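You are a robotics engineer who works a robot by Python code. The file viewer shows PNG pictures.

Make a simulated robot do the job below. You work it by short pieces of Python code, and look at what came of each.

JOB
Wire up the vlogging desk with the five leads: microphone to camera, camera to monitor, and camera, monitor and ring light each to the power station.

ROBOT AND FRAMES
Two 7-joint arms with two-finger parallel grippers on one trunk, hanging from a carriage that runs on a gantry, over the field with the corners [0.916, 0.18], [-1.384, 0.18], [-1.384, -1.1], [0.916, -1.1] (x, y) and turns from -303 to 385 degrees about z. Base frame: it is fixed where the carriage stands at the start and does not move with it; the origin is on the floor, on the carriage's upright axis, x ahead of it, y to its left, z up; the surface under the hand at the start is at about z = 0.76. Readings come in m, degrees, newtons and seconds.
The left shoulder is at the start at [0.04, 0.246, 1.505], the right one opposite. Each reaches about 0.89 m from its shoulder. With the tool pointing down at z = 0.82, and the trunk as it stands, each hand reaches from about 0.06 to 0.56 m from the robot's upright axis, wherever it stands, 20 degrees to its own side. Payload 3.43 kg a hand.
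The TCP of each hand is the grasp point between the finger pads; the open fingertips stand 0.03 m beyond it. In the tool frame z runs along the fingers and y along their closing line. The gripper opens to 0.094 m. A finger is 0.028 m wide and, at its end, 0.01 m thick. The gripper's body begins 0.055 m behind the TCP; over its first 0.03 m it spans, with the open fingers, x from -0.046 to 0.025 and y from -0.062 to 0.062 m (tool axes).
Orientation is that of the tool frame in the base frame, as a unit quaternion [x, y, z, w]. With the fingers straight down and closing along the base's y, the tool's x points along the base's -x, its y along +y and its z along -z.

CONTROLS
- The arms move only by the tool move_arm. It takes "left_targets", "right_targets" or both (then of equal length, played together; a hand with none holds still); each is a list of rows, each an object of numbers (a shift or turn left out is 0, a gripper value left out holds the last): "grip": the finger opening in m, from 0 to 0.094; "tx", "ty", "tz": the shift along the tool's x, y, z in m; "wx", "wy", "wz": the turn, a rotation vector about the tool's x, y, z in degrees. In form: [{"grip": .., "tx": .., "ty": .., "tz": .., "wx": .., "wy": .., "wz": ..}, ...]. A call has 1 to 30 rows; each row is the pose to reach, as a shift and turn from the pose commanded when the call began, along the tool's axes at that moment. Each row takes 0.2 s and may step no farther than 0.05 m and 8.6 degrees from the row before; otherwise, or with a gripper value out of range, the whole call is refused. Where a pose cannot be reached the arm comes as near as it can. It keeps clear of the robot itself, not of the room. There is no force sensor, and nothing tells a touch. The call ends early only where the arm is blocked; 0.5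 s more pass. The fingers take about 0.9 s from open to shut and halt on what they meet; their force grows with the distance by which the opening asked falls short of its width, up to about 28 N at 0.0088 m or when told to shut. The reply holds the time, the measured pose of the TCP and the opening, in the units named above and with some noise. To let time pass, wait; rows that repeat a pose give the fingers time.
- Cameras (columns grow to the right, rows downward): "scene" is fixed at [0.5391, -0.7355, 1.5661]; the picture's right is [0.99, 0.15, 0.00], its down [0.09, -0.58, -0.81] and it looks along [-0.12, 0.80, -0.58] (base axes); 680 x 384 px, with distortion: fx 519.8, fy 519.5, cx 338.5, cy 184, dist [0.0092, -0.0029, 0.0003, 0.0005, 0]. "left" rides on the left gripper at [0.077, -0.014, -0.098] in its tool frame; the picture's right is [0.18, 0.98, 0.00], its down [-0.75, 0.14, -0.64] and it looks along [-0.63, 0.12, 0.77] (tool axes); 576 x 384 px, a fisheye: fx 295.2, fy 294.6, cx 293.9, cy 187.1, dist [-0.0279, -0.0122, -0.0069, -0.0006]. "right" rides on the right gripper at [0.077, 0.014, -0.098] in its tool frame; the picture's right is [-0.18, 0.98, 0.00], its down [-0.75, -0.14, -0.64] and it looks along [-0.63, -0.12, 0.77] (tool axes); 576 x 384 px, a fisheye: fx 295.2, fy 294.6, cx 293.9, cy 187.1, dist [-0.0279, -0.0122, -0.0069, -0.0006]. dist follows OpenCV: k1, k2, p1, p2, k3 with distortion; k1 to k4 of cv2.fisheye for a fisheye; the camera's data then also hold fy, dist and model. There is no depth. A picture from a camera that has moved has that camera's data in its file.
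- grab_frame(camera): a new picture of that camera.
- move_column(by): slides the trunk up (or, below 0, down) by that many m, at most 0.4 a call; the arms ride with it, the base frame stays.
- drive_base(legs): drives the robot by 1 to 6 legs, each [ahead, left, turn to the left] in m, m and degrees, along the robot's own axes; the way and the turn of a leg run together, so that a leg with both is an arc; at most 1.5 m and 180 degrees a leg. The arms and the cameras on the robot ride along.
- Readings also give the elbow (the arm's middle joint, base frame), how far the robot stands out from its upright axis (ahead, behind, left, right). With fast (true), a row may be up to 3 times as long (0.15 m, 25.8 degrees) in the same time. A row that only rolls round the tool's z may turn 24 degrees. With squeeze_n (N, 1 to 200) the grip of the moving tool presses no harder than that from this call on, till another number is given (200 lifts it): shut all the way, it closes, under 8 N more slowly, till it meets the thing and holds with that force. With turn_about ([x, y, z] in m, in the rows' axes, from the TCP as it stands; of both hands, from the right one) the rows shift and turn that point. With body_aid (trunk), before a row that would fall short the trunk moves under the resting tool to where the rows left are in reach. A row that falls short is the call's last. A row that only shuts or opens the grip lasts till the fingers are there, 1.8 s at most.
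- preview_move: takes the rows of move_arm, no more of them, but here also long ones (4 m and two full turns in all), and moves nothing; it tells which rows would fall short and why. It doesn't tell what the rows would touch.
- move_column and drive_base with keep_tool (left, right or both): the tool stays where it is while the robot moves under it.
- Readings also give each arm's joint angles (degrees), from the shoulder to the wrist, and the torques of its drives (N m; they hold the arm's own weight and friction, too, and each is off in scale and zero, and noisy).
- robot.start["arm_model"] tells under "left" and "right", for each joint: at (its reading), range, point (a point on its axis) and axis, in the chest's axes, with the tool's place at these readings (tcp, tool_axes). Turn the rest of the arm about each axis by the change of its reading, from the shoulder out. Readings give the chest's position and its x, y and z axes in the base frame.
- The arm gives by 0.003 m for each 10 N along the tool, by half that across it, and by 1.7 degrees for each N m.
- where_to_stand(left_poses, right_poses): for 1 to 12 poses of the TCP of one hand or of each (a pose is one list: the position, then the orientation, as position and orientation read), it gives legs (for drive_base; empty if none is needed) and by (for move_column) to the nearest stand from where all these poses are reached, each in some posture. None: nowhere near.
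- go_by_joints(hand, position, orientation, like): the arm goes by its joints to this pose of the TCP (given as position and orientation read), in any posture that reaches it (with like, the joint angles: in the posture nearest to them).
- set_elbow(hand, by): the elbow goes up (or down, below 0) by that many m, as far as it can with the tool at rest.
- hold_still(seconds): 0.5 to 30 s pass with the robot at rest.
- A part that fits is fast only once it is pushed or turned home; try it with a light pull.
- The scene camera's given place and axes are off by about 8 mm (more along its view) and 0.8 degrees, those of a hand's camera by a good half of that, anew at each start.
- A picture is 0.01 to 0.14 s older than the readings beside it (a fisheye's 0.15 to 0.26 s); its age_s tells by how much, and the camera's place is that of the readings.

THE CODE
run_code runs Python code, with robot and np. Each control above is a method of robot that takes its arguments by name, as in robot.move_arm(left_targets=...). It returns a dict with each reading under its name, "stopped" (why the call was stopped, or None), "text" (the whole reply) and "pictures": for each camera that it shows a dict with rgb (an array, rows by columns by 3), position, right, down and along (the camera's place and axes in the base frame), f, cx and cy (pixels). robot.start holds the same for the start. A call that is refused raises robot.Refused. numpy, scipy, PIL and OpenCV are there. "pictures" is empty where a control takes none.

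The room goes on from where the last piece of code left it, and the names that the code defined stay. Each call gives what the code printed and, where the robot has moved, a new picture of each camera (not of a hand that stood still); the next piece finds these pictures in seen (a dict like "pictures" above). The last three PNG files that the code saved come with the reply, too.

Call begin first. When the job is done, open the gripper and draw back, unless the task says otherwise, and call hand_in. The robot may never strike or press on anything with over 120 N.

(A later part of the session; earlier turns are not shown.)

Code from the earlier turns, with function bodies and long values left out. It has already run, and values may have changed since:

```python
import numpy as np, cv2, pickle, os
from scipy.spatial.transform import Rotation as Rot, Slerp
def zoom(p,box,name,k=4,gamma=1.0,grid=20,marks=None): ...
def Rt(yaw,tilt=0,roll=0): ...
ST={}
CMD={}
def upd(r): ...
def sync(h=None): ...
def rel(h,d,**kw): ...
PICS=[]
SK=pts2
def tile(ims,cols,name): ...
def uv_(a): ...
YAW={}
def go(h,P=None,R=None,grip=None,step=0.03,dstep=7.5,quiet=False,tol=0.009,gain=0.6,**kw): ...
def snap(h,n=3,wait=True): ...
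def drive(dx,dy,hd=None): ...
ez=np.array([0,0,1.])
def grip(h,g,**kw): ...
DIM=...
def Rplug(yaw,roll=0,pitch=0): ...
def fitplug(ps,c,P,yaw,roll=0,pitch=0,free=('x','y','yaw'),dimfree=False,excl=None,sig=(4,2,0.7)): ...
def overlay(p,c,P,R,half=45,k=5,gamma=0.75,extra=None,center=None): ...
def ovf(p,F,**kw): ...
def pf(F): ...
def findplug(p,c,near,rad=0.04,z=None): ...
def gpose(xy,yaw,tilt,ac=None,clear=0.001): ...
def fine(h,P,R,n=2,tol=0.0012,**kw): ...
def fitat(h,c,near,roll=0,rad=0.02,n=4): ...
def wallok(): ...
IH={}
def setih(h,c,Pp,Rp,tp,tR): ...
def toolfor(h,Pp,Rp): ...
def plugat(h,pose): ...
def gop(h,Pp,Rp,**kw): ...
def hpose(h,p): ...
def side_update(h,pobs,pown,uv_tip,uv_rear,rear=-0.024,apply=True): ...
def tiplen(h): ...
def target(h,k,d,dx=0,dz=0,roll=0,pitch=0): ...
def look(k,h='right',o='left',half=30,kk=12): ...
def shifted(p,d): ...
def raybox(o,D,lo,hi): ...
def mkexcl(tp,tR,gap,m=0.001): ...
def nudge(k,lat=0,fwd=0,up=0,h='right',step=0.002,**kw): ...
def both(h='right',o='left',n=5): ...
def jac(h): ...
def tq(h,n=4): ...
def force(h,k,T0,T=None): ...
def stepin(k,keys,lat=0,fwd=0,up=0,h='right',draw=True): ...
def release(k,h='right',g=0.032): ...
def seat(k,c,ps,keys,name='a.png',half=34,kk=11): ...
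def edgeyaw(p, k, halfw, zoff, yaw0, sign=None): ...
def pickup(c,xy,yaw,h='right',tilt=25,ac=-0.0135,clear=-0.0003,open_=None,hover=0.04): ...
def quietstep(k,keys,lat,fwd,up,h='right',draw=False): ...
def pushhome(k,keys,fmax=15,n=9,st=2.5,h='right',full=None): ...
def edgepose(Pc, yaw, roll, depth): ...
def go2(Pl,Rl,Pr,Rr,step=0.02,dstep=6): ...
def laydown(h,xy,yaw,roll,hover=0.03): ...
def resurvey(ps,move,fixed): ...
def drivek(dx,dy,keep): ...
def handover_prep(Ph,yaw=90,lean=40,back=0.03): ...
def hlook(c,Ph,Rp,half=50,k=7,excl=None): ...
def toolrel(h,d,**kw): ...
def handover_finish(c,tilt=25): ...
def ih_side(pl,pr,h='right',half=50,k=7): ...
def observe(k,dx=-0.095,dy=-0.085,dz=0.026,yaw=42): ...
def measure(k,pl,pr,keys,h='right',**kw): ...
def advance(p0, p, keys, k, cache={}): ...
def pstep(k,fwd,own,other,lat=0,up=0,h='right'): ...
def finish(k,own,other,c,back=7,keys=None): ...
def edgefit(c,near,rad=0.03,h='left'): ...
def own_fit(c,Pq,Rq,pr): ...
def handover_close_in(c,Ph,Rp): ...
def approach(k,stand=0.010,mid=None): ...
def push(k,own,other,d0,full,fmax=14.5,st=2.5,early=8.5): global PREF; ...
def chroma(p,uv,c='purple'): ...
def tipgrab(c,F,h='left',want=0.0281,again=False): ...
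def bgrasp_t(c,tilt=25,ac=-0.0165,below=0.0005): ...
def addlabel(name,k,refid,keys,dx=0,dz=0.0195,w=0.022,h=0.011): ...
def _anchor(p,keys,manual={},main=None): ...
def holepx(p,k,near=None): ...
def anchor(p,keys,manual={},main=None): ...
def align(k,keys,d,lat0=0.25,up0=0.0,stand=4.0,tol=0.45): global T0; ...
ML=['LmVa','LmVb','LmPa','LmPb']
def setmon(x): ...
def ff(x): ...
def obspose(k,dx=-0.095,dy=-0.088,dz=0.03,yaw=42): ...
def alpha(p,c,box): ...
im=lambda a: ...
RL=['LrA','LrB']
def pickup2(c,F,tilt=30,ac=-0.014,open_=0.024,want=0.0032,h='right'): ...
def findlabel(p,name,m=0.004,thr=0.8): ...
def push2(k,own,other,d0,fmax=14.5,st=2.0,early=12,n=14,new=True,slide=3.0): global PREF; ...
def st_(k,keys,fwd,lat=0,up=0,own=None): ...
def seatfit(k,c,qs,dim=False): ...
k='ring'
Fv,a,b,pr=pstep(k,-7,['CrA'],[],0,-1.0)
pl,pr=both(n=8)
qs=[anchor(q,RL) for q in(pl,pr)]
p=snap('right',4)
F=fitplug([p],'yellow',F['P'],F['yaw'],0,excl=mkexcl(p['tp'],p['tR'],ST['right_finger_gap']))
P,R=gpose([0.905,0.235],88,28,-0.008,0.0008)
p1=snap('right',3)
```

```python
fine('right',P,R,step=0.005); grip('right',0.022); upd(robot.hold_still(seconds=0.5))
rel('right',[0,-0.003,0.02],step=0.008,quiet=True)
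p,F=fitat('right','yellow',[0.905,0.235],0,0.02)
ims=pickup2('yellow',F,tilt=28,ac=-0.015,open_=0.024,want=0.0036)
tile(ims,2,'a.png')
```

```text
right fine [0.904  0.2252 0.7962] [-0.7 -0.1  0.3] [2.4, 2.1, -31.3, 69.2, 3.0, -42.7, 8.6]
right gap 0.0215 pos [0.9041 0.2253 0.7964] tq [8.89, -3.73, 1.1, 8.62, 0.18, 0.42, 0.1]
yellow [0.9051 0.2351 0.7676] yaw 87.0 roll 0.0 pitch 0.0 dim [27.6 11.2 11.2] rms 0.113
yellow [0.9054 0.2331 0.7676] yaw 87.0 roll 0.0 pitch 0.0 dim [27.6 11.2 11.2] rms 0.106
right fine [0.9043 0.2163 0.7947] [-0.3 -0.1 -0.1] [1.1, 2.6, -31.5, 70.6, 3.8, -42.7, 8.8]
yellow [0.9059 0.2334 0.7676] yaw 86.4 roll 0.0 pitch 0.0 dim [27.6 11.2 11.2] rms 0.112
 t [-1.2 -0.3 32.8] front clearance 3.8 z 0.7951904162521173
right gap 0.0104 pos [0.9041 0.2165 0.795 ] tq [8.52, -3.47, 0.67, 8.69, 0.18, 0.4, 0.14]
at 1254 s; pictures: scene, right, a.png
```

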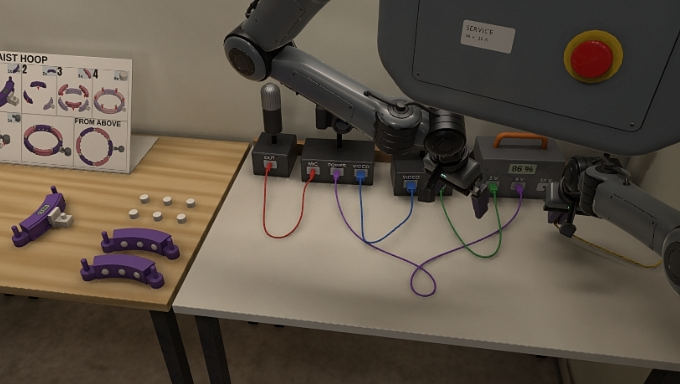

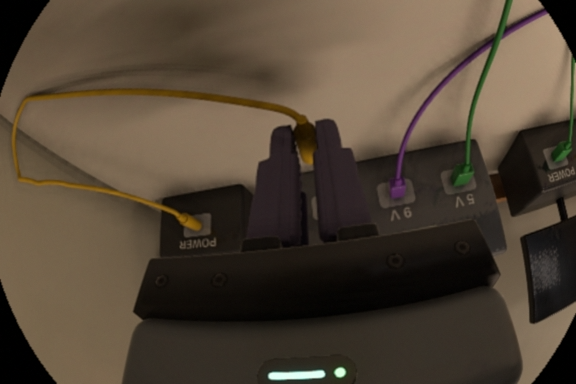

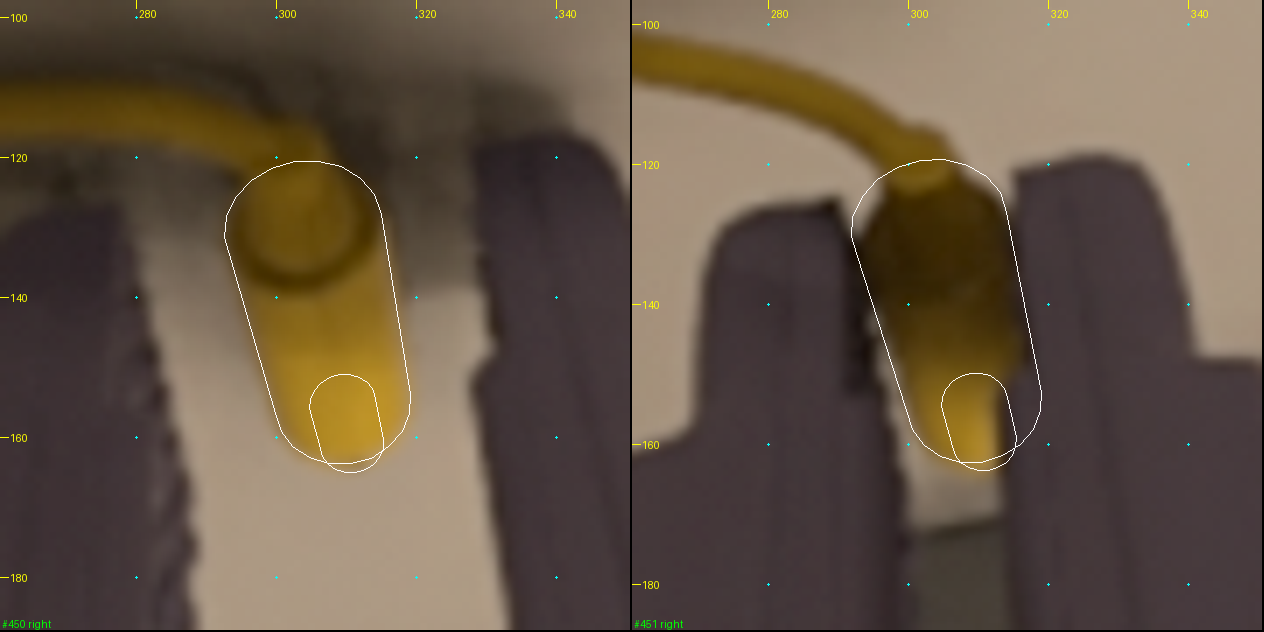

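```python
drivek(0.0,0.06,'right')
approach('v12',0.016); print(ST['right_elbow'])
go('left',[0.76,0.21,0.92],Rt(47,35),quiet=True)
observe('v12',dx=-0.095,dy=-0.088,dz=0.04,yaw=42); print(ST['left_elbow'])
P12=['L5','L9','L12']
pl,pr=both(n=8); d,F=measure('v12',pl,pr,P12,manl={'v12':holepx(pl,'v12')},half=36,kk=11,free=('x','y','z','pitch'))
```

```text
base [0.6822, -0.1124, 67.2] None L [0.6606 0.1503 0.9613] R [0.9065 0.2149 0.8345] [0.418, 0.094, 0.554, 0.357]
right at [0.9138 0.2925 0.835 ] err mm [-0.2  0.4  0.4] deg [-0.06 -0.1   0.04] gap 0.0103 q [2.0, 4.1, -28.0, 77.0, -5.8, -48.8, 6.7]
right fine [0.9122 0.3076 0.8297] [-0.5 -0.7 -0.9] [4.6, 2.6, -28.2, 72.6, -5.5, -47.5, 6.5]
[0.9488, -0.1215, 1.1182]
left at [0.821  0.2677 0.8418] err mm [-0.2 -0.2 -0.4] deg [ 0.2  -0.22  0.25] gap 0.094 q [22.1, 23.9, -85.4, 84.2, 18.7, -44.3, 53.5]
[0.4207, 0.1783, 1.1556]
  anchor left ['v12', 'L9', 'L12'] [ 0.7  0.3 -0.3] res [[0.1, -0.0], [-0.3, -0.0], [-0.2, 0.3]]
  anchor right ['L9'] [ 0.2 -0.2 -1. ] res [[-0.0, -0.0]]
FIT tip lat,fwd,up [ -1.2 -12.2  -3. ] (by own camera+in-hand [ -1.5 -15.9  -2. ] ) yaw 0.1 pitch 1.7 roll -0.1 rms 0.180 inhand [-3.7 -0.8 36. ]
at 1263 s; pictures: scene, right, left, a.png
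```

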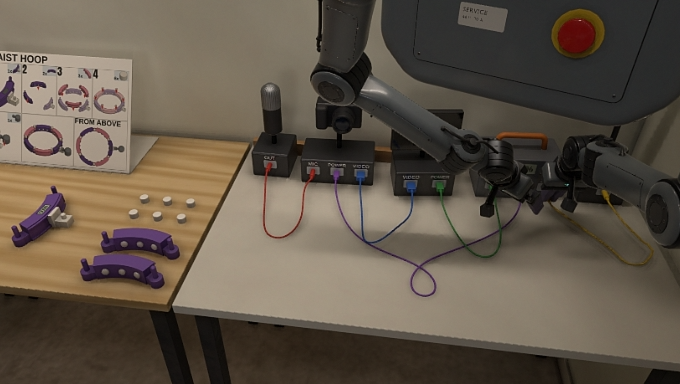

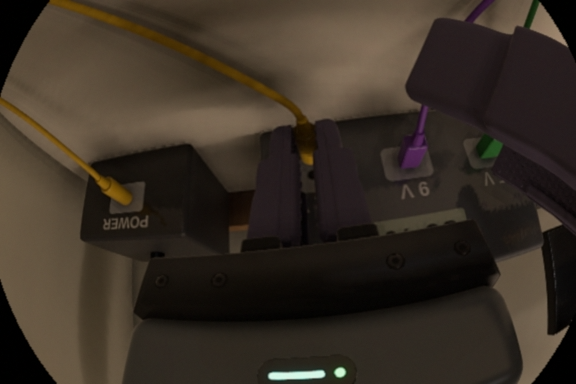

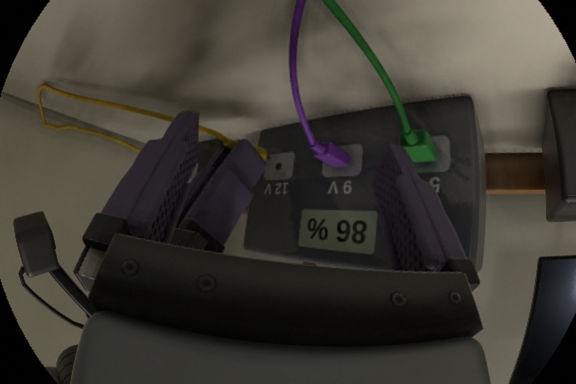

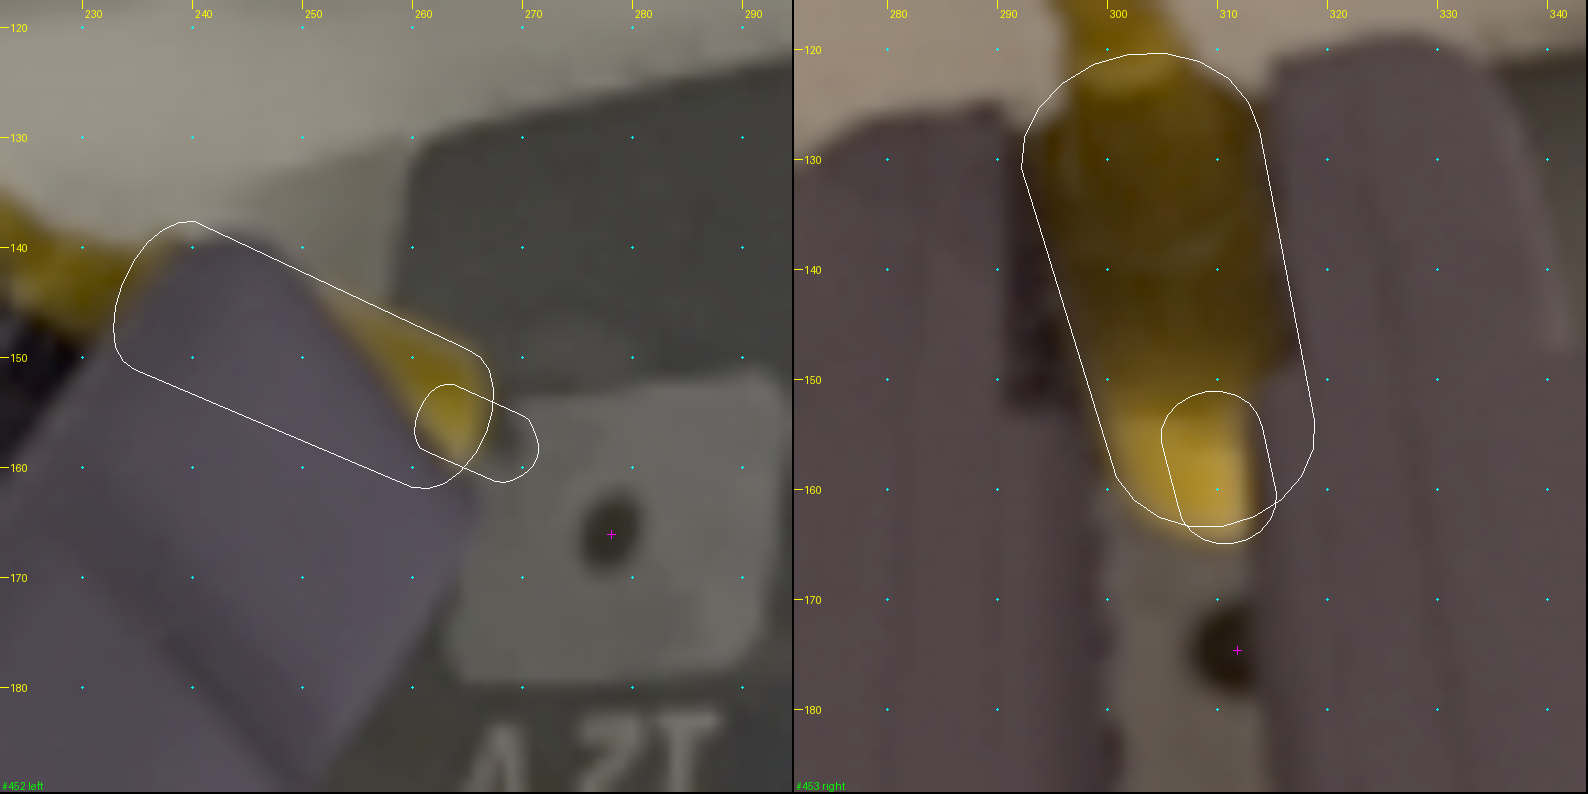

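```python
IH['right']['R']=Rt(0,28).T@Rplug(0,0,1.2)
d,F=measure('v12',pl,pr,P12,update=True,draw=False)
fine('right',*target('right','v12',0.012),step=0.004)
pl,pr=both(n=8); d,F=measure('v12',pl,pr,P12,update=True,draw=False)
d,ok=align('v12',P12,d,lat0=0.0,up0=0.0)
pl,pr=both(n=8); d,F=measure('v12',pl,pr,P12,half=28,kk=14); print(ok,ST['right_elbow'])
```

```text
anchor left ['L9', 'L12'] [ 0.7 -0.  -0.2] res [[-0.1, -0.2], [0.1, 0.2]]
  anchor right ['L9'] [ 0.2 -0.2 -1. ] res [[-0.0, -0.0]]
FIT tip lat,fwd,up [ -1.3 -12.7  -2.9] (by own camera+in-hand [ -1.5 -15.9  -1.5] ) yaw 0.1 pitch 1.1 roll -0.1 rms 0.182 inhand [-3.5 -0.7 35.5]
right fine [0.9125 0.3108 0.8323] [0.2 1.2 0. ] [5.3, 2.4, -28.0, 72.6, -5.8, -49.0, 6.5]
  anchor left ['L9', 'L12'] [ 0.6  0.  -0.2] res [[-0.1, -0.2], [0.1, 0.2]]
  anchor right ['L9'] [ 0.4 -0.  -0.5] res [[-0.0, -0.0]]
FIT tip lat,fwd,up [ -0.1 -11.5  -0.8] (by own camera+in-hand [ -0.  -11.5  -0.5] ) yaw 0.1 pitch 0.2 roll -0.2 rms 0.184 inhand [-3.3 -0.6 35.7]
step 5.5 tip [-0.1 -6.3  0.7] F [-0.2  0.   0.3] tcp [0.9119 0.315  0.8339]
step 2.5 tip [-0.7 -3.4  0.9] F [ 0.   0.5 -0.4] tcp [0.9116 0.319  0.8338]
step 0.9 tip [ 1.  -3.2 -0.7] F [ 0.   0.8 -0.9] tcp [0.9128 0.3174 0.8321]
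step 0.7 tip [-0.9 -2.2  0.2] F [ 0.2  0.5 -0.3] tcp [0.9102 0.3188 0.8328]
step -0.3 tip [ 0.  -2.3  0.2] F [-0.1  0.6 -0.5] tcp [0.9118 0.3197 0.8331]
  anchor left ['L9'] [ 0.5 -0.3 -0.2] res [[-0.0, -0.0]]
  anchor right ['L9'] [-0.2 -0.3 -0.6] res [[0.0, -0.0]]
FIT tip lat,fwd,up [-0.1 -2.3  0.3] (by own camera+in-hand [-0.1 -2.1  0. ] ) yaw 0.1 pitch 0.2 roll -0.2 rms 0.178 inhand [-3.2 -0.6 35.4]
True [0.9453, -0.1086, 1.1205]
at 1276 s; pictures: scene, right, a.png
```

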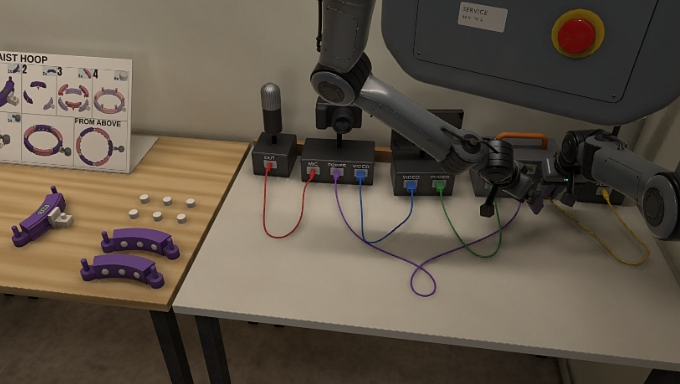

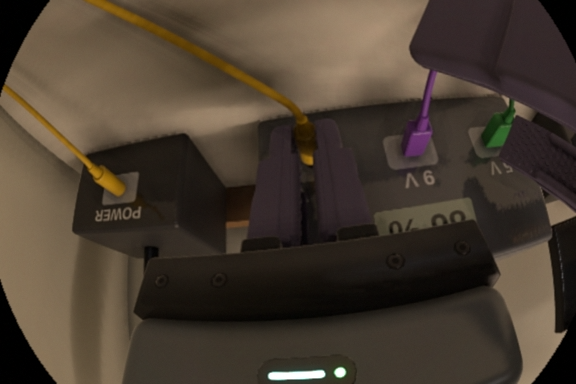

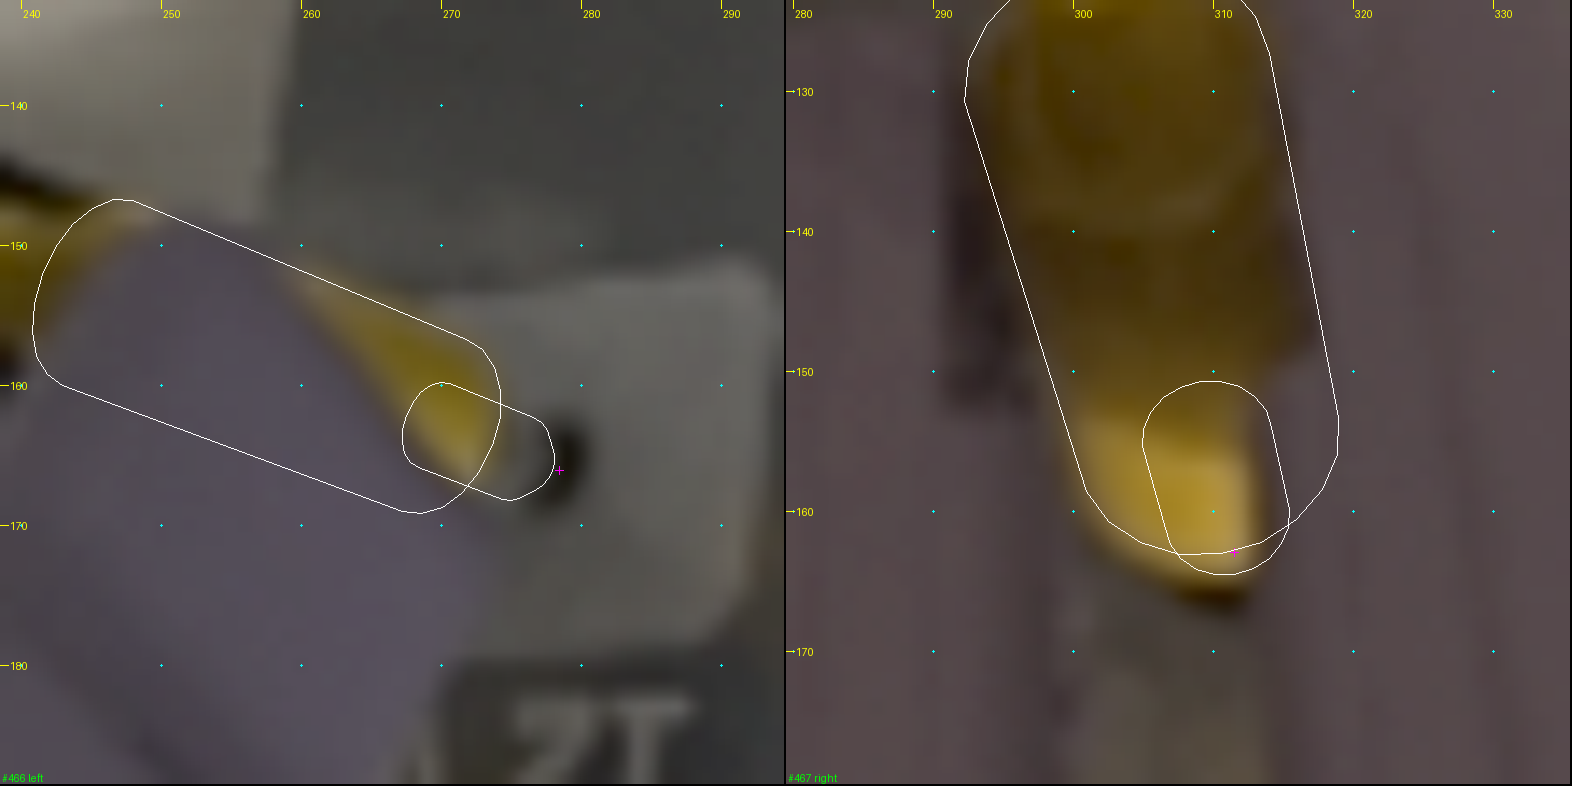

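```python
k='v12'; PREF=PICS[-1]; z0=PREF['tp'][2]-0.0002; up=0
for i in range(13):
    Fv,a,b,pr=pstep(k,2.0,['L9'],['LrA','LrB'],0,up)
    pl=snap('left',4); d,F=measure(k,pl,pr,P12,draw=False,free=('x','y','z','pitch'))
    up=float(np.clip((z0-pr['tp'][2])*1000*0.5+(0.15 if Fv[1]>2 else 0),-0.5,0.8)); print('   z',pr['tp'][2].round(4),'next up %.2f'%up)
    if Fv[1]>14.5 or abs(F['pitch'])>5.5 or d[1]>0.0125 or (Fv[1]>9 and d[1]<0.001): break
pl,pr=both(n=8); d,F=measure(k,pl,pr,P12,half=28,kk=14,free=('x','y','z','pitch'))
```

```text
step 2.0 F [-0.2  0.   0.2] tcp adv 2.2 rel device [('L9', 2.0, 0.2)] rel others [('LrA', 2.2), ('LrB', 2.2)]
  anchor left ['L9'] [ 0.5 -0.3 -0.2] res [[-0.0, -0.0]]
  anchor right ['L5', 'L9'] [ 0.5 -0.2  0.5] res [[0.1, -0.1], [-0.1, 0.1]]
FIT tip lat,fwd,up [-0.1  0.3  0.5] (by own camera+in-hand [-0.1  0.2 -0.2] ) yaw 0.1 pitch 2.1 roll -0.2 rms 0.159 inhand [-3.5 -0.6 35.8]
   z 0.8317 next up 0.57
step 2.0 F [1.4 3.6 0.5] tcp adv 2.8 rel device [('L9', 3.6, 0.2)] rel others [('LrA', 3.7), ('LrB', 3.7)]
  anchor left ['L9'] [ 0.6 -0.3 -0.1] res [[-0.0, -0.0]]
  anchor right ['L5', 'L9'] [0.6 0.1 0. ] res [[0.0, 0.1], [-0.0, -0.0]]
FIT tip lat,fwd,up [0.2 1.8 0.9] (by own camera+in-hand [0.2 0.9 0.1] ) yaw 0.1 pitch 2.8 roll -0.1 rms 0.157 inhand [-4.  -0.6 36.5]
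   z 0.8327 next up 0.23
step 2.0 F [-0.   4.7 -0. ] tcp adv 3.9 rel device [('L9', 4.5, 0.1)] rel others [('LrA', 4.2), ('LrB', 4.2)]
  anchor left ['L9'] [ 0.5 -0.1  0.3] res [[-0.0, 0.0]]
  anchor right ['L5', 'L9'] [-0.3 -0.4 -0.2] res [[0.0, 0.0], [-0.0, -0.0]]
FIT tip lat,fwd,up [0.1 2.4 0.8] (by own camera+in-hand [0.2 1.6 0.3] ) yaw 0.1 pitch 2.1 roll -0.2 rms 0.152 inhand [-3.9 -0.6 36.5]
   z 0.8332 next up -0.01
step 2.0 F [-0.2  5.3  0.5] tcp adv 5.2 rel device [('L9', 5.5, 0.2)] rel others [('LrA', 5.1), ('LrB', 5.1)]
  anchor left ['L9'] [ 0.5 -0.1  0.4] res [[-0.0, 0.0]]
  anchor right ['L5', 'L9'] [-0.  -0.7  0.4] res [[0.1, 0.0], [-0.1, -0.0]]
FIT tip lat,fwd,up [-0.   3.1  0.9] (by own camera+in-hand [0.  2.5 0.4] ) yaw 0.1 pitch 1.9 roll -0.2 rms 0.150 inhand [-3.7 -0.6 36.2]
   z 0.8327 next up 0.21
step 2.0 F [ 1.1  8.1 -1.3] tcp adv 7.0 rel device [('L9', 7.0, 0.2)] rel others [('LrA', 6.6), ('LrB', 6.6)]
  anchor left ['L9'] [ 0.3 -0.2 -0.2] res [[-0.0, -0.0]]
  anchor right ['L5', 'L9'] [-0.2 -0.9 -0.3] res [[0.1, 0.0], [-0.0, -0.0]]
FIT tip lat,fwd,up [-0.1  4.3  0.8] (by own camera+in-hand [0.  4.1 0.3] ) yaw 0.2 pitch 1.4 roll -0.1 rms 0.160 inhand [-3.5 -0.6 35.9]
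   z 0.8334 next up -0.12
step 2.0 F [-0.   9.1  0.1] tcp adv 7.2 rel device [('L9', 7.2, 0.1)] rel others [('LrA', 6.8), ('LrB', 6.8)]
  anchor left ['L9'] [ 0.2 -0.2 -0.2] res [[-0.0, -0.0]]
  anchor right ['L5', 'L9'] [-0.6 -0.7 -0.3] res [[0.0, -0.0], [0.0, 0.0]]
FIT tip lat,fwd,up [0.1 4.6 0.7] (by own camera+in-hand [ 0.1  4.3 -0.1] ) yaw 0.1 pitch 1.4 roll 0.0 rms 0.158 inhand [-3.7 -0.6 35.9]
   z 0.8332 next up -0.02
step 2.0 F [-0.4 11.1 -1.3] tcp adv 7.6 rel device [('L9', 7.6, 0.1)] rel others [('LrA', 7.2), ('LrB', 7.3)]
  anchor left ['L9'] [ 0.3 -0.2 -0.1] res [[-0.0, -0.0]]
  anchor right ['L5', 'L9'] [-0.6 -0.7 -0.4] res [[0.0, -0.0], [0.0, -0.0]]
FIT tip lat,fwd,up [0.1 5.1 0.8] (by own camera+in-hand [ 0.1  4.7 -0.1] ) yaw 0.1 pitch 1.7 roll 0.0 rms 0.157 inhand [-3.7 -0.6 35.9]
   z 0.8333 next up -0.06
step 2.0 F [ 1.3 10.2 -0.6] tcp adv 11.2 rel device [('L9', 10.1, 1.1)] rel others [('LrA', 10.8), ('LrB', 11.0)]
  anchor left ['L9'] [ 0.3 -0.2 -0.2] res [[-0.0, -0.0]]
  anchor right ['L5', 'L9'] [-0.1 -0.4 -0.6] res [[0.0, 0.1], [-0.0, -0.1]]
FIT tip lat,fwd,up [0.2 9.5 0.8] (by own camera+in-hand [ 0.2  8.5 -1. ] ) yaw 0.2 pitch 4.1 roll 0.0 rms 0.162 inhand [-4.2 -0.7 36.2]
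   z 0.8326 next up 0.26
step 2.0 F [ 1.7 11.7 -1.4] tcp adv 12.1 rel device [('L9', 10.7, 1.2)] rel others [('LrA', 11.4), ('LrB', 11.6)]
  anchor left ['L9'] [ 0.9 -0.4  0. ] res [[-0.0, -0.0]]
  anchor right ['L5', 'L9'] [ 0.1 -0.4  0. ] res [[0.1, 0.1], [-0.1, -0.1]]
FIT tip lat,fwd,up [ 0.1 10.1  0.6] (by own camera+in-hand [ 0.1  9.5 -1.2] ) yaw 0.3 pitch 3.6 roll 0.0 rms 0.170 inhand [-3.9 -0.7 35.9]
   z 0.8319 next up 0.65
step 2.0 F [ 1.6 14.9 -1.6] tcp adv 12.4 rel device [('L9', 10.5, 1.6)] rel others [('LrA', 11.3), ('LrB', 11.5)]
  anchor left ['L9'] [ 1.5 -0.3  0.5] res [[-0.0, 0.0]]
  anchor right ['L5', 'L9'] [-0.3 -0.5 -0. ] res [[0.0, 0.1], [-0.0, -0.1]]
FIT tip lat,fwd,up [ 0.2 10.3  0.8] (by own camera+in-hand [ 0.2  9.6 -1.6] ) yaw 0.3 pitch 4.4 roll 0.0 rms 0.156 inhand [-4.2 -0.6 35.9]
   z 0.8317 next up 0.75
  anchor left ['L9'] [ 1.5 -0.4  0.5] res [[-0.0, 0.0]]
  anchor right ['L5', 'L9'] [-0.3 -0.4  0. ] res [[0.0, 0.1], [-0.0, -0.1]]
FIT tip lat,fwd,up [ 0.2 10.2  0.6] (by own camera+in-hand [ 0.2  9.6 -1.7] ) yaw 0.3 pitch 3.9 roll 0.0 rms 0.154 inhand [-4.1 -0.6 35.7]
at 1303 s; pictures: scene, right, a.png
```

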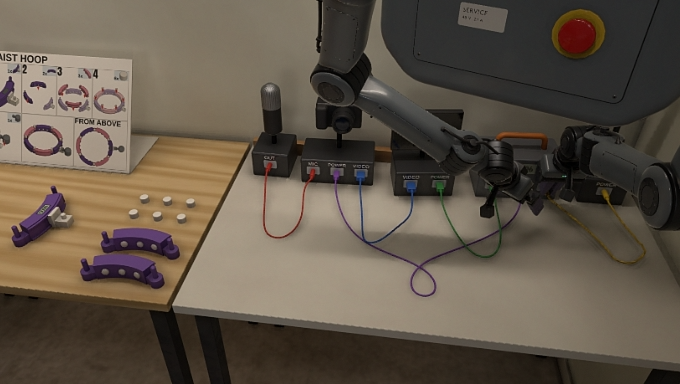

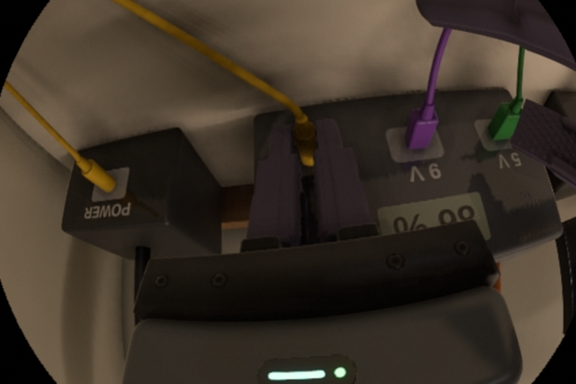

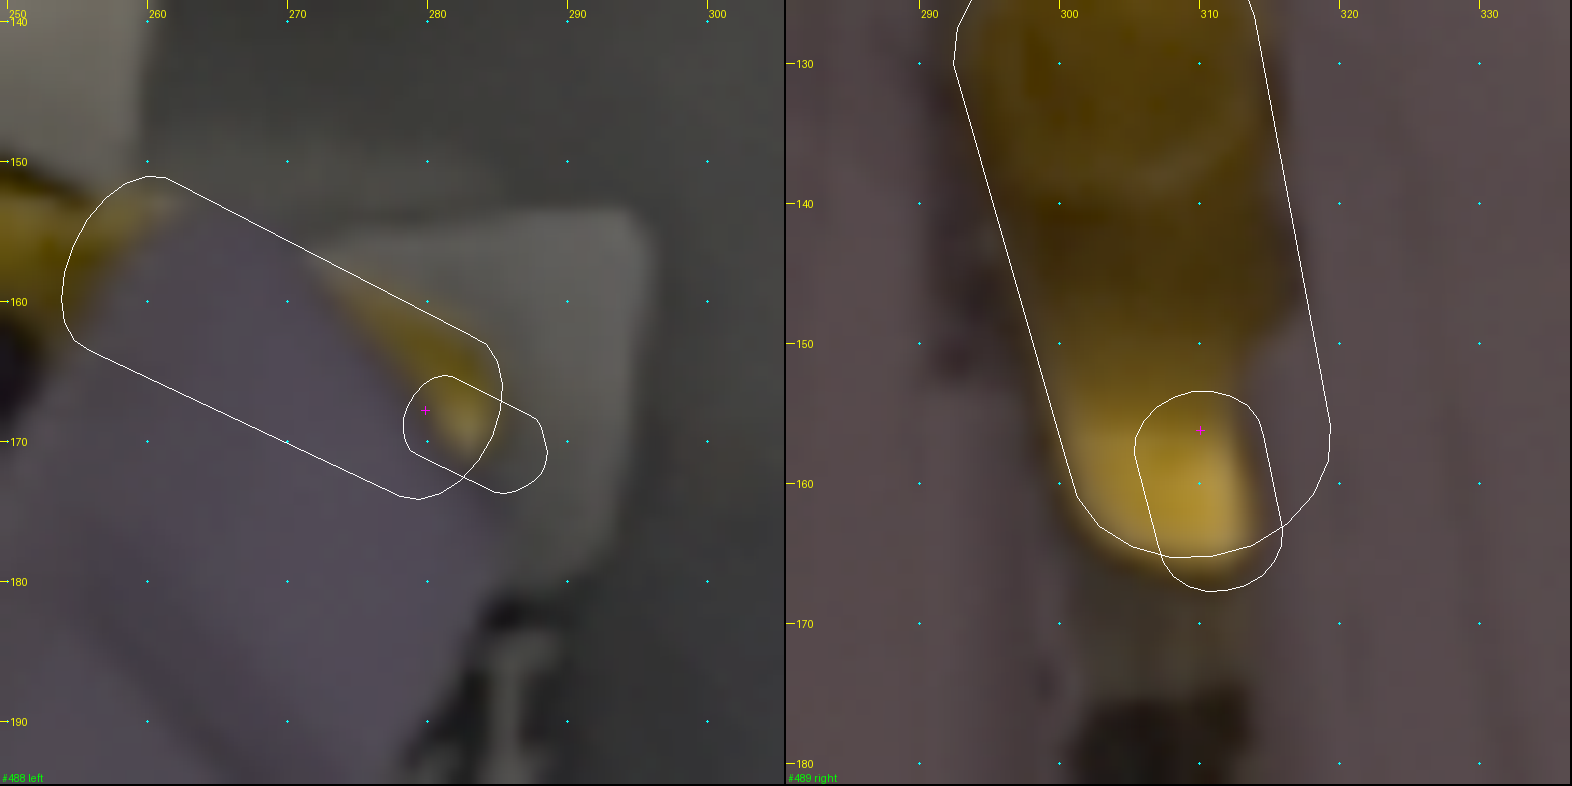

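```python
own=['L9']; other=['LrA','LrB']
Fv,a,b,pr=pstep(k,0,own,other,0,0.9)
Fv,a,b,pr=pstep(k,-6.5,own,other,0,-1.2)
for i in range(3):
    if Fv[1]<-2.5: break
    Fv,a,b,pr=pstep(k,-2,own,other,0,-0.3)
nudge(k,0,-Fv[1]*0.5,0); release(k,g=0.03)
pl,pr=both(n=8); seat(k,'yellow',[pl,pr],P12)
qs=[anchor(q,P12) for q in(pl,pr)]; F=seatfit(k,'yellow',qs)
```

```text
step 0.0 F [ 1.4 14.   0.7] tcp adv 12.4 rel device [('L9', 10.5, 1.6)] rel others [('LrA', 11.3), ('LrB', 11.5)]
step -6.5 F [0.2 4.  2.6] tcp adv 11.9 rel device [('L9', 12.0, 0.3)] rel others [('LrA', 11.6), ('LrB', 11.6)]
step -2.0 F [-0.1 -2.   2.4] tcp adv 11.9 rel device [('L9', 13.6, 1.2)] rel others [('LrA', 12.1), ('LrB', 12.1)]
step -2.0 F [ 1.3 -3.4  1.9] tcp adv 11.4 rel device [('L9', 13.6, 1.3)] rel others [('LrA', 12.1), ('LrB', 12.1)]
right gap 0.0294 pos [0.9134 0.3295 0.8343] tq [11.41, -4.18, 0.96, 8.79, 0.2, 0.39, 0.1]
  anchor left ['L9', 'L12'] [ 1.1 -0.3  0.1] res [[-0.1, -0.1], [0.0, 0.1]]
  anchor right ['L5', 'L9', 'L12'] [ 0.4 -0.8  0.2] res [[0.1, 0.0], [0.0, -0.0], [-0.1, 0.0]]
  anchor left ['L9', 'L12'] [ 1.1 -0.3  0.1] res [[-0.1, -0.1], [0.0, 0.1]]
  anchor right ['L5', 'L9', 'L12'] [ 0.4 -0.8  0.2] res [[0.1, 0.0], [0.0, -0.0], [-0.1, 0.0]]
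yellow [0.9097 0.348  0.8039] yaw 96.6 roll 0.0 pitch -1.0 dim [27.6 11.2 11.2] rms 0.134
v12 front rel. face (fwd,left,up) [-1.6  0.7  1.5] dyaw 1.9
at 1316 s; pictures: scene, right, a.png
```

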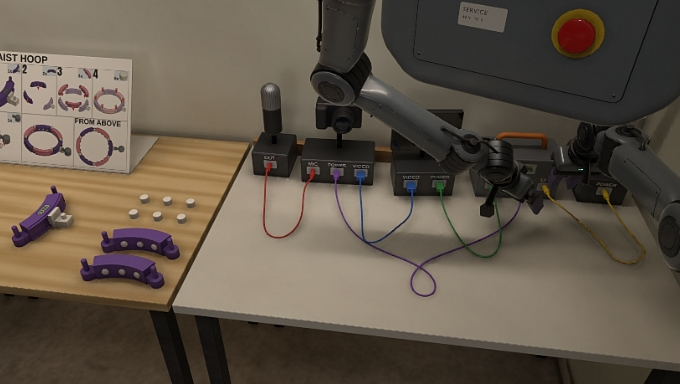

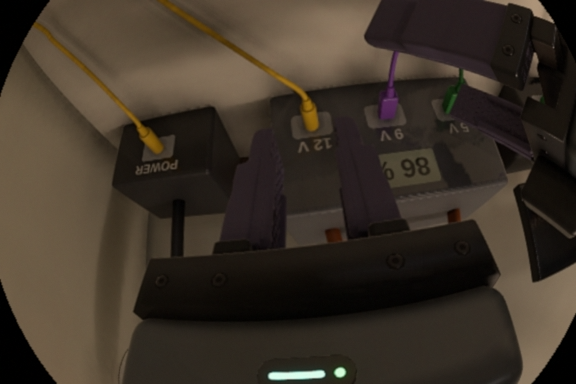

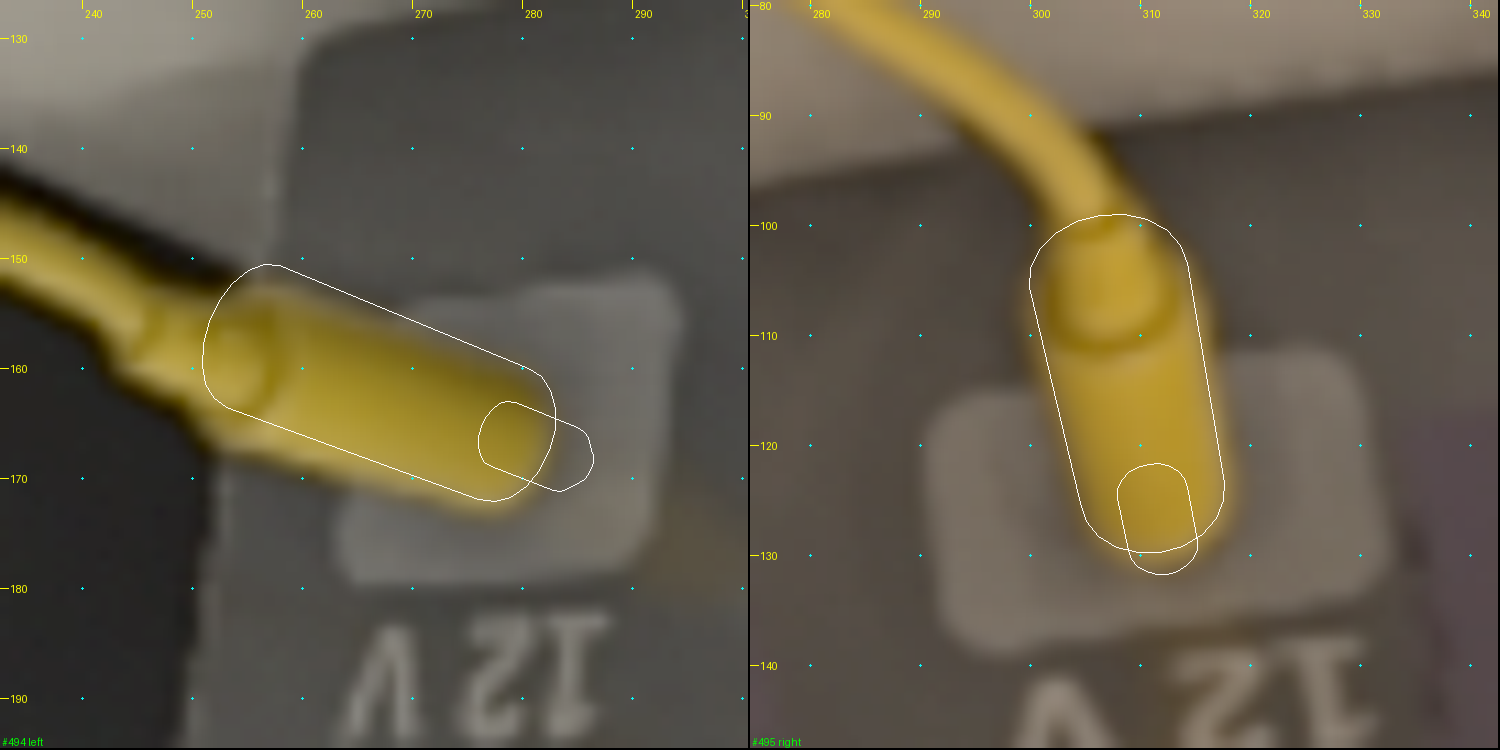

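```python
k='v12'; R=Rt(YAW[k]+0.5,30); Pp=SK[k]-uv_(YAW[k])*0.015+ez*0.001+[-0.0004,0.0007,0]
P=Pp-R@np.array([-0.0015,-0.0008,0.0305])
go('right',P+[0,-0.008,0.025],R,grip=0.026,step=0.012,quiet=True); fine('right',P,R,step=0.005)
T0=tq('right',3); pl0,pr0=both(n=5)
grip('right',0); print('F after closing',force('right',k,T0,tq('right',3)).round(1))
pl,pr=both(n=6); PREF=pr
Pc,Rc=CMD['right']; Q=Rot.from_rotvec(uv_(YAW[k]-90)*3.2,degrees=True).as_matrix(); C=SK[k]+uv_(YAW[k])*0.002
go('right',C+Q@(Pc-C),Q@Rc,gain=0,step=0.002,dstep=1,quiet=True); print('F',force('right',k,T0,tq('right',3)).round(1))
for i in range(7):
    Fv,a,b,pr1=pstep(k,2.0,['L9'],['LrA'],0,0.3); print('   tcp',pr1['tp'].round(4))
    if Fv[1]>11: break
pl1=snap('left',5)
tile([np.array(zoom(q,b,None,7,0.65)) for q,b in((pl0,(235,135,305,195)),(pl,(235,135,305,195)),(pl1,(235,135,305,195)),(pr0,(270,110,340,170)),(pr,(270,110,340,170)),(pr1,(270,110,340,170)))],3,'b.png')
Fv,a,b,pr=pstep(k,-Fv[1]*0.52,['L9'],[],0,-0.9)
nudge(k,0,-Fv[1]*0.4,0); release(k,g=0.03)
pl,pr=both(n=8); seat(k,'yellow',[pl,pr],P12)
qs=[anchor(q,P12) for q in(pl,pr)]; F=seatfit(k,'yellow',qs)
```

```text
right fine [0.9104 0.3334 0.8279] [ 0.2  0.8 -0.9] [8.0, 1.0, -28.3, 67.5, -5.5, -43.7, 5.8]
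right gap 0.0105 pos [0.9105 0.3334 0.8279] tq [10.35, -3.56, 1.71, 8.65, 0.09, 0.49, 0.15]
F after closing [-0.1 -0.7  0.9]
F [-0.3 -3.1  6.1]
step 2.0 F [-3.   1.4  8.2] tcp adv -1.1 rel device [('L9', -0.9, 0.0)] rel others [('LrA', -1.1)]
   tcp [0.9106 0.332  0.827 ]
step 2.0 F [-2.8  5.6  4.4] tcp adv -1.1 rel device [('L9', -0.8, 0.0)] rel others [('LrA', -1.1)]
   tcp [0.9106 0.332  0.8271]
step 2.0 F [-2.1  9.4  4.2] tcp adv -0.6 rel device [('L9', -0.6, 0.1)] rel others [('LrA', -0.7)]
   tcp [0.9103 0.3325 0.8267]
step 2.0 F [-2.1 10.6  3.8] tcp adv -0.5 rel device [('L9', -0.3, 0.0)] rel others [('LrA', -0.4)]
   tcp [0.9107 0.3326 0.827 ]
step 2.0 F [-2.2 14.3  3. ] tcp adv -0.4 rel device [('L9', -0.2, 0.1)] rel others [('LrA', -0.3)]
   tcp [0.9117 0.3327 0.827 ]
step -7.5 F [-1.   2.3  6.4] tcp adv -0.6 rel device [('L9', -0.4, 0.0)] rel others []
right gap 0.0296 pos [0.9102 0.3321 0.8274] tq [11.1, -4.0, 1.26, 9.1, 0.2, 0.53, 0.08]
  anchor left ['L9', 'L12'] [ 0.6 -0.2  0.1] res [[-0.0, -0.1], [0.0, 0.2]]
  anchor right ['L9', 'L12'] [-0.2 -0.4 -0. ] res [[0.1, -0.1], [-0.0, 0.1]]
  anchor left ['L9', 'L12'] [ 0.6 -0.2  0.1] res [[-0.0, -0.1], [0.0, 0.2]]
  anchor right ['L9', 'L12'] [-0.2 -0.4 -0. ] res [[0.1, -0.1], [-0.0, 0.1]]
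yellow [0.9096 0.3485 0.803 ] yaw 96.0 roll 0.0 pitch 1.5 dim [27.6 11.2 11.2] rms 0.132
v12 front rel. face (fwd,left,up) [-1.2  0.6  1.2] dyaw 1.3
at 1346 s; pictures: scene, right, b.png, a.png
```

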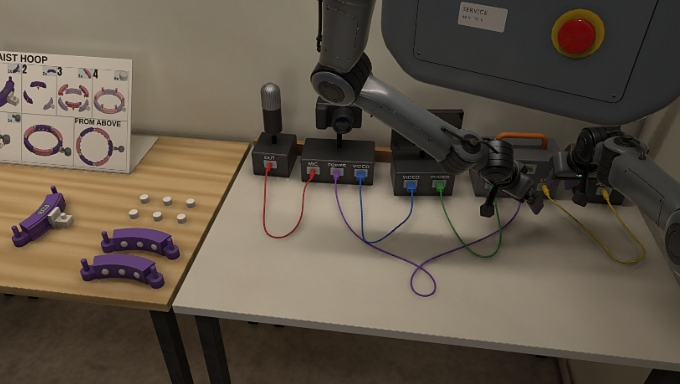

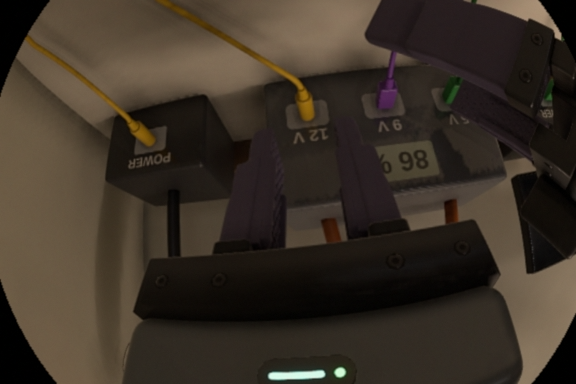

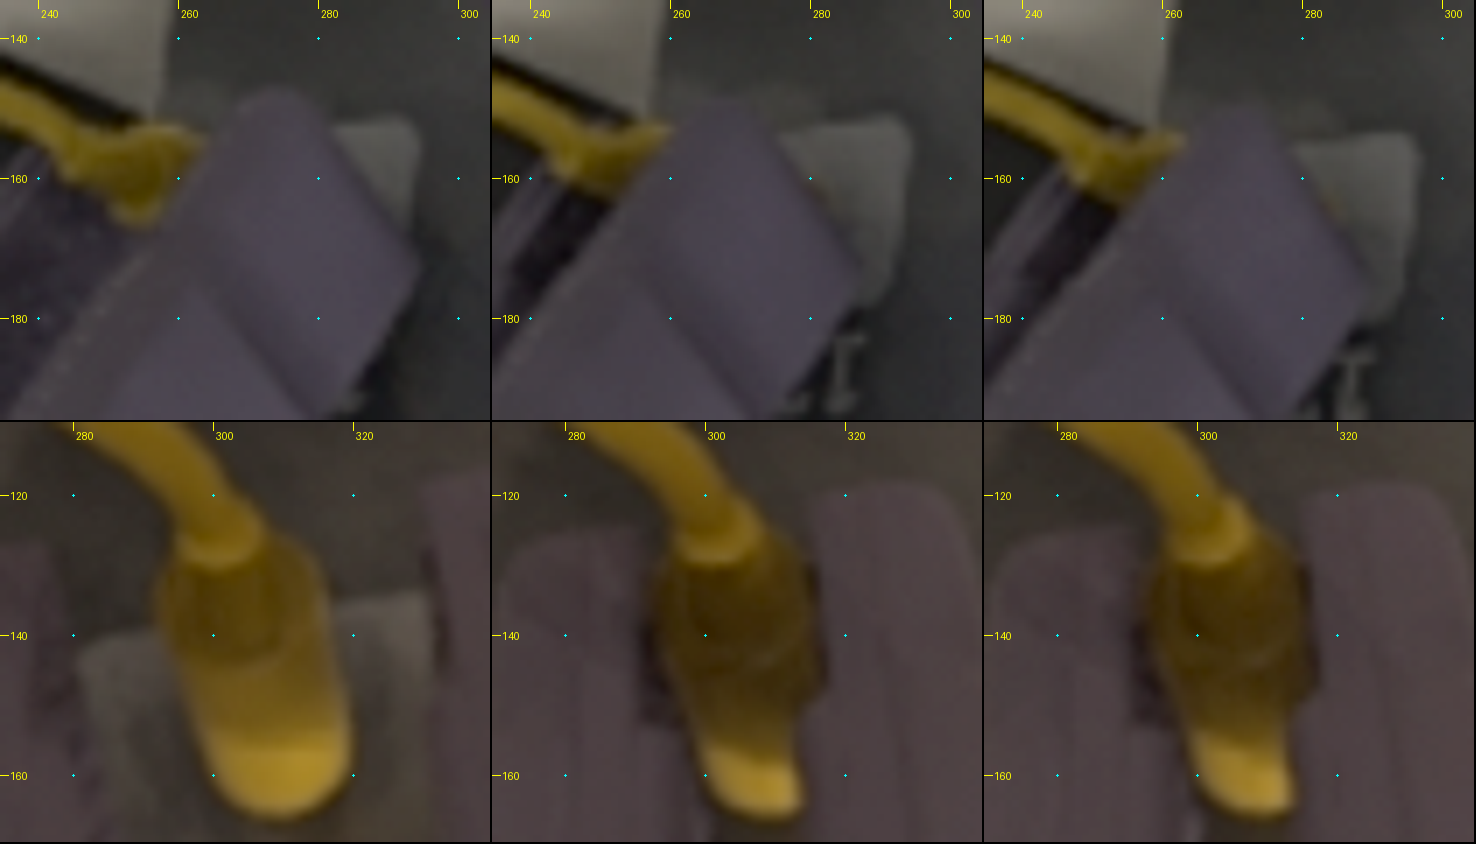

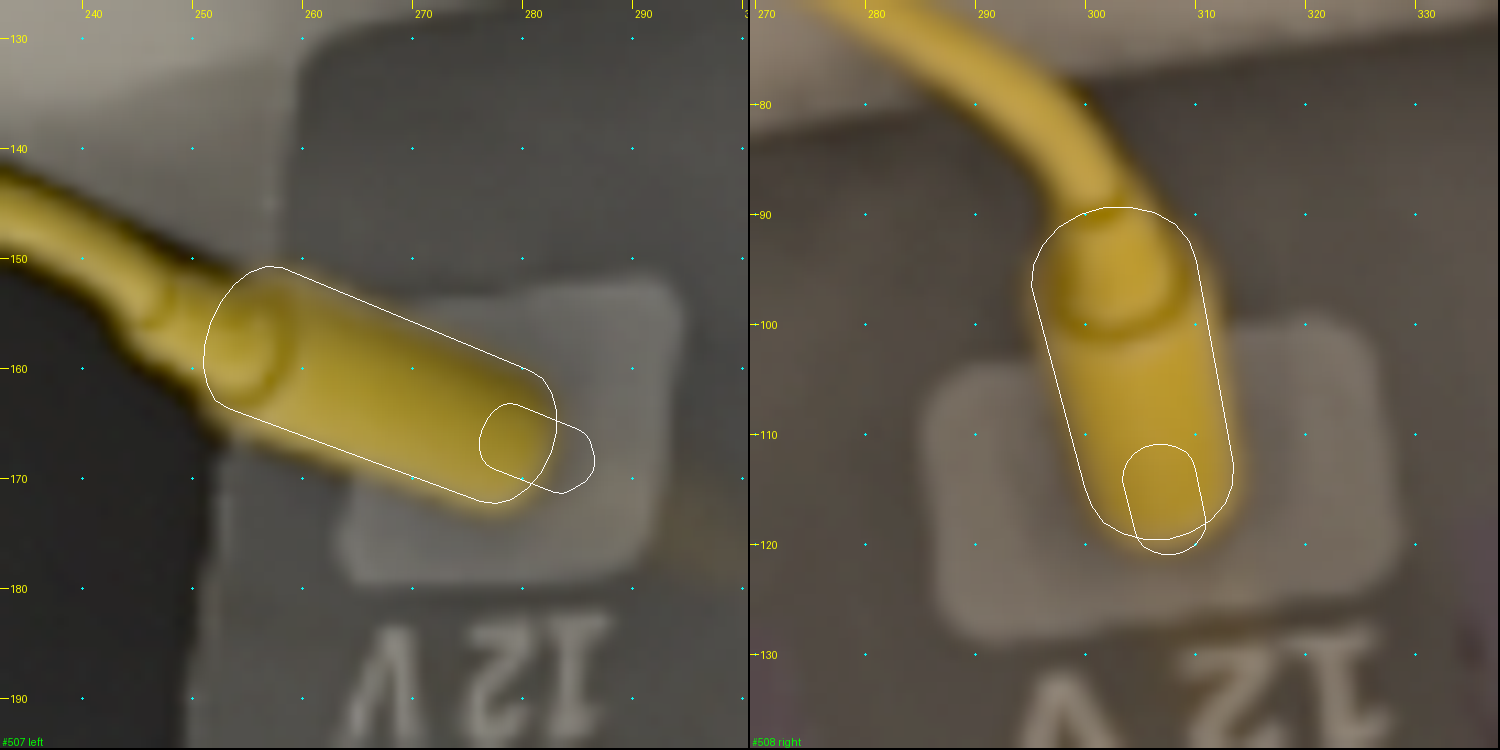

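```python
go('left',[0.78,0.22,0.90],Rt(47,38),quiet=True)
go('left',[0.66,0.16,0.96],Rt(50,25),quiet=True)
go('right',[0.92,0.17,0.93],Rt(80,20),grip=0.094,quiet=True)
drive(-0.12,-0.09,90); wallok(); print(ST['left_elbow'])
r=upd(robot.set_elbow(hand='left',by=-0.07)); sync(); print(ST['left_elbow'],ST['left_joint angles'])
go('left',[0.30,0.10,0.96],Rt(85,15))
INS={}
def insp(name,C,yw0,h='right'):
    out=[]
    for a in(-32,0,32):
        yw=yw0+a; P=np.array(C)-uv_(yw)*0.085+[0,0,0.045]
        go(h,P,Rt(yw,32),grip=0.094,quiet=True); out.append(snap(h,6))
    INS[name]=out; print(name,ST[h+'_elbow'])
insp('mon',(SK['monV']+SK['monP'])/2,98)
ims=[]
for k,c in(('monV','blue'),('monP','green')):
    qs=[anchor(q,ML) for q in INS['mon']]; Rp=Rplug(YAW[k]); P=SK[k]-Rp[:,0]*DIM[c][0]/2
    ims+=[overlay(q,c,P,Rp,half=32,k=9,gamma=0.6) for q in qs]; seatfit(k,c,qs)
tile(ims,3,'a.png')
```

```text
base [0.559, -0.2063, 89.7] None L [0.4306 0.0379 0.9598] R [0.6676 0.1502 0.9311] [0.389, 0.094, 0.559, 0.39]
  right side at 0.949 elbow [0.8775, -0.2142, 1.1202]
[0.0681, -0.1012, 1.2273]
[0.1338, -0.2567, 1.1796] [-23.6, 35.6, -49.8, 128.6, 33.3, -63.7, 8.6]
left at [0.3002 0.1011 0.9576] err mm [ 0.2  1.1 -2.4] deg [-0.13 -0.23 -0.02] gap 0.094 q [-27.9, -6.3, 14.7, 124.0, -38.4, -79.1, 18.4]
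mon [0.9118, -0.0882, 1.1399]
  anchor right ['LmVa', 'LmVb', 'LmPa', 'LmPb'] [-0.2 -0.3  0.7] res [[0.0, -0.1], [0.0, -0.1], [0.0, 0.1], [-0.0, 0.1]]
  anchor right ['LmVa', 'LmVb', 'LmPa', 'LmPb'] [-0.6  0.6  0.1] res [[-0.1, -0.1], [-0.0, -0.1], [0.0, 0.1], [0.1, 0.1]]
  anchor right ['LmVa', 'LmVb', 'LmPa', 'LmPb'] [-0.  -0.6  0.4] res [[0.1, 0.0], [0.0, -0.1], [-0.0, 0.1], [-0.0, -0.0]]
blue [0.58   0.3147 0.8027] yaw 98.7 roll 0.0 pitch 3.2 dim [27.  20.3 11. ] rms 0.138
monV front rel. face (fwd,left,up) [-1.   0.6  1.1] dyaw 0.5
  anchor right ['LmVa', 'LmVb', 'LmPa', 'LmPb'] [-0.2 -0.3  0.7] res [[0.0, -0.1], [0.0, -0.1], [0.0, 0.1], [-0.0, 0.1]]
  anchor right ['LmVa', 'LmVb', 'LmPa', 'LmPb'] [-0.6  0.6  0.1] res [[-0.1, -0.1], [-0.0, -0.1], [0.0, 0.1], [0.1, 0.1]]
  anchor right ['LmVa', 'LmVb', 'LmPa', 'LmPb'] [-0.  -0.6  0.4] res [[0.1, 0.0], [0.0, -0.1], [-0.0, 0.1], [-0.0, -0.0]]
green [0.6512 0.3247 0.8029] yaw 95.9 roll 0.0 pitch 2.2 dim [27.3 16.8  9.9] rms 0.133
monP front rel. face (fwd,left,up) [-1.1  0.1  1.1] dyaw -2.2
at 1363 s; pictures: scene, right, left, a.png
```

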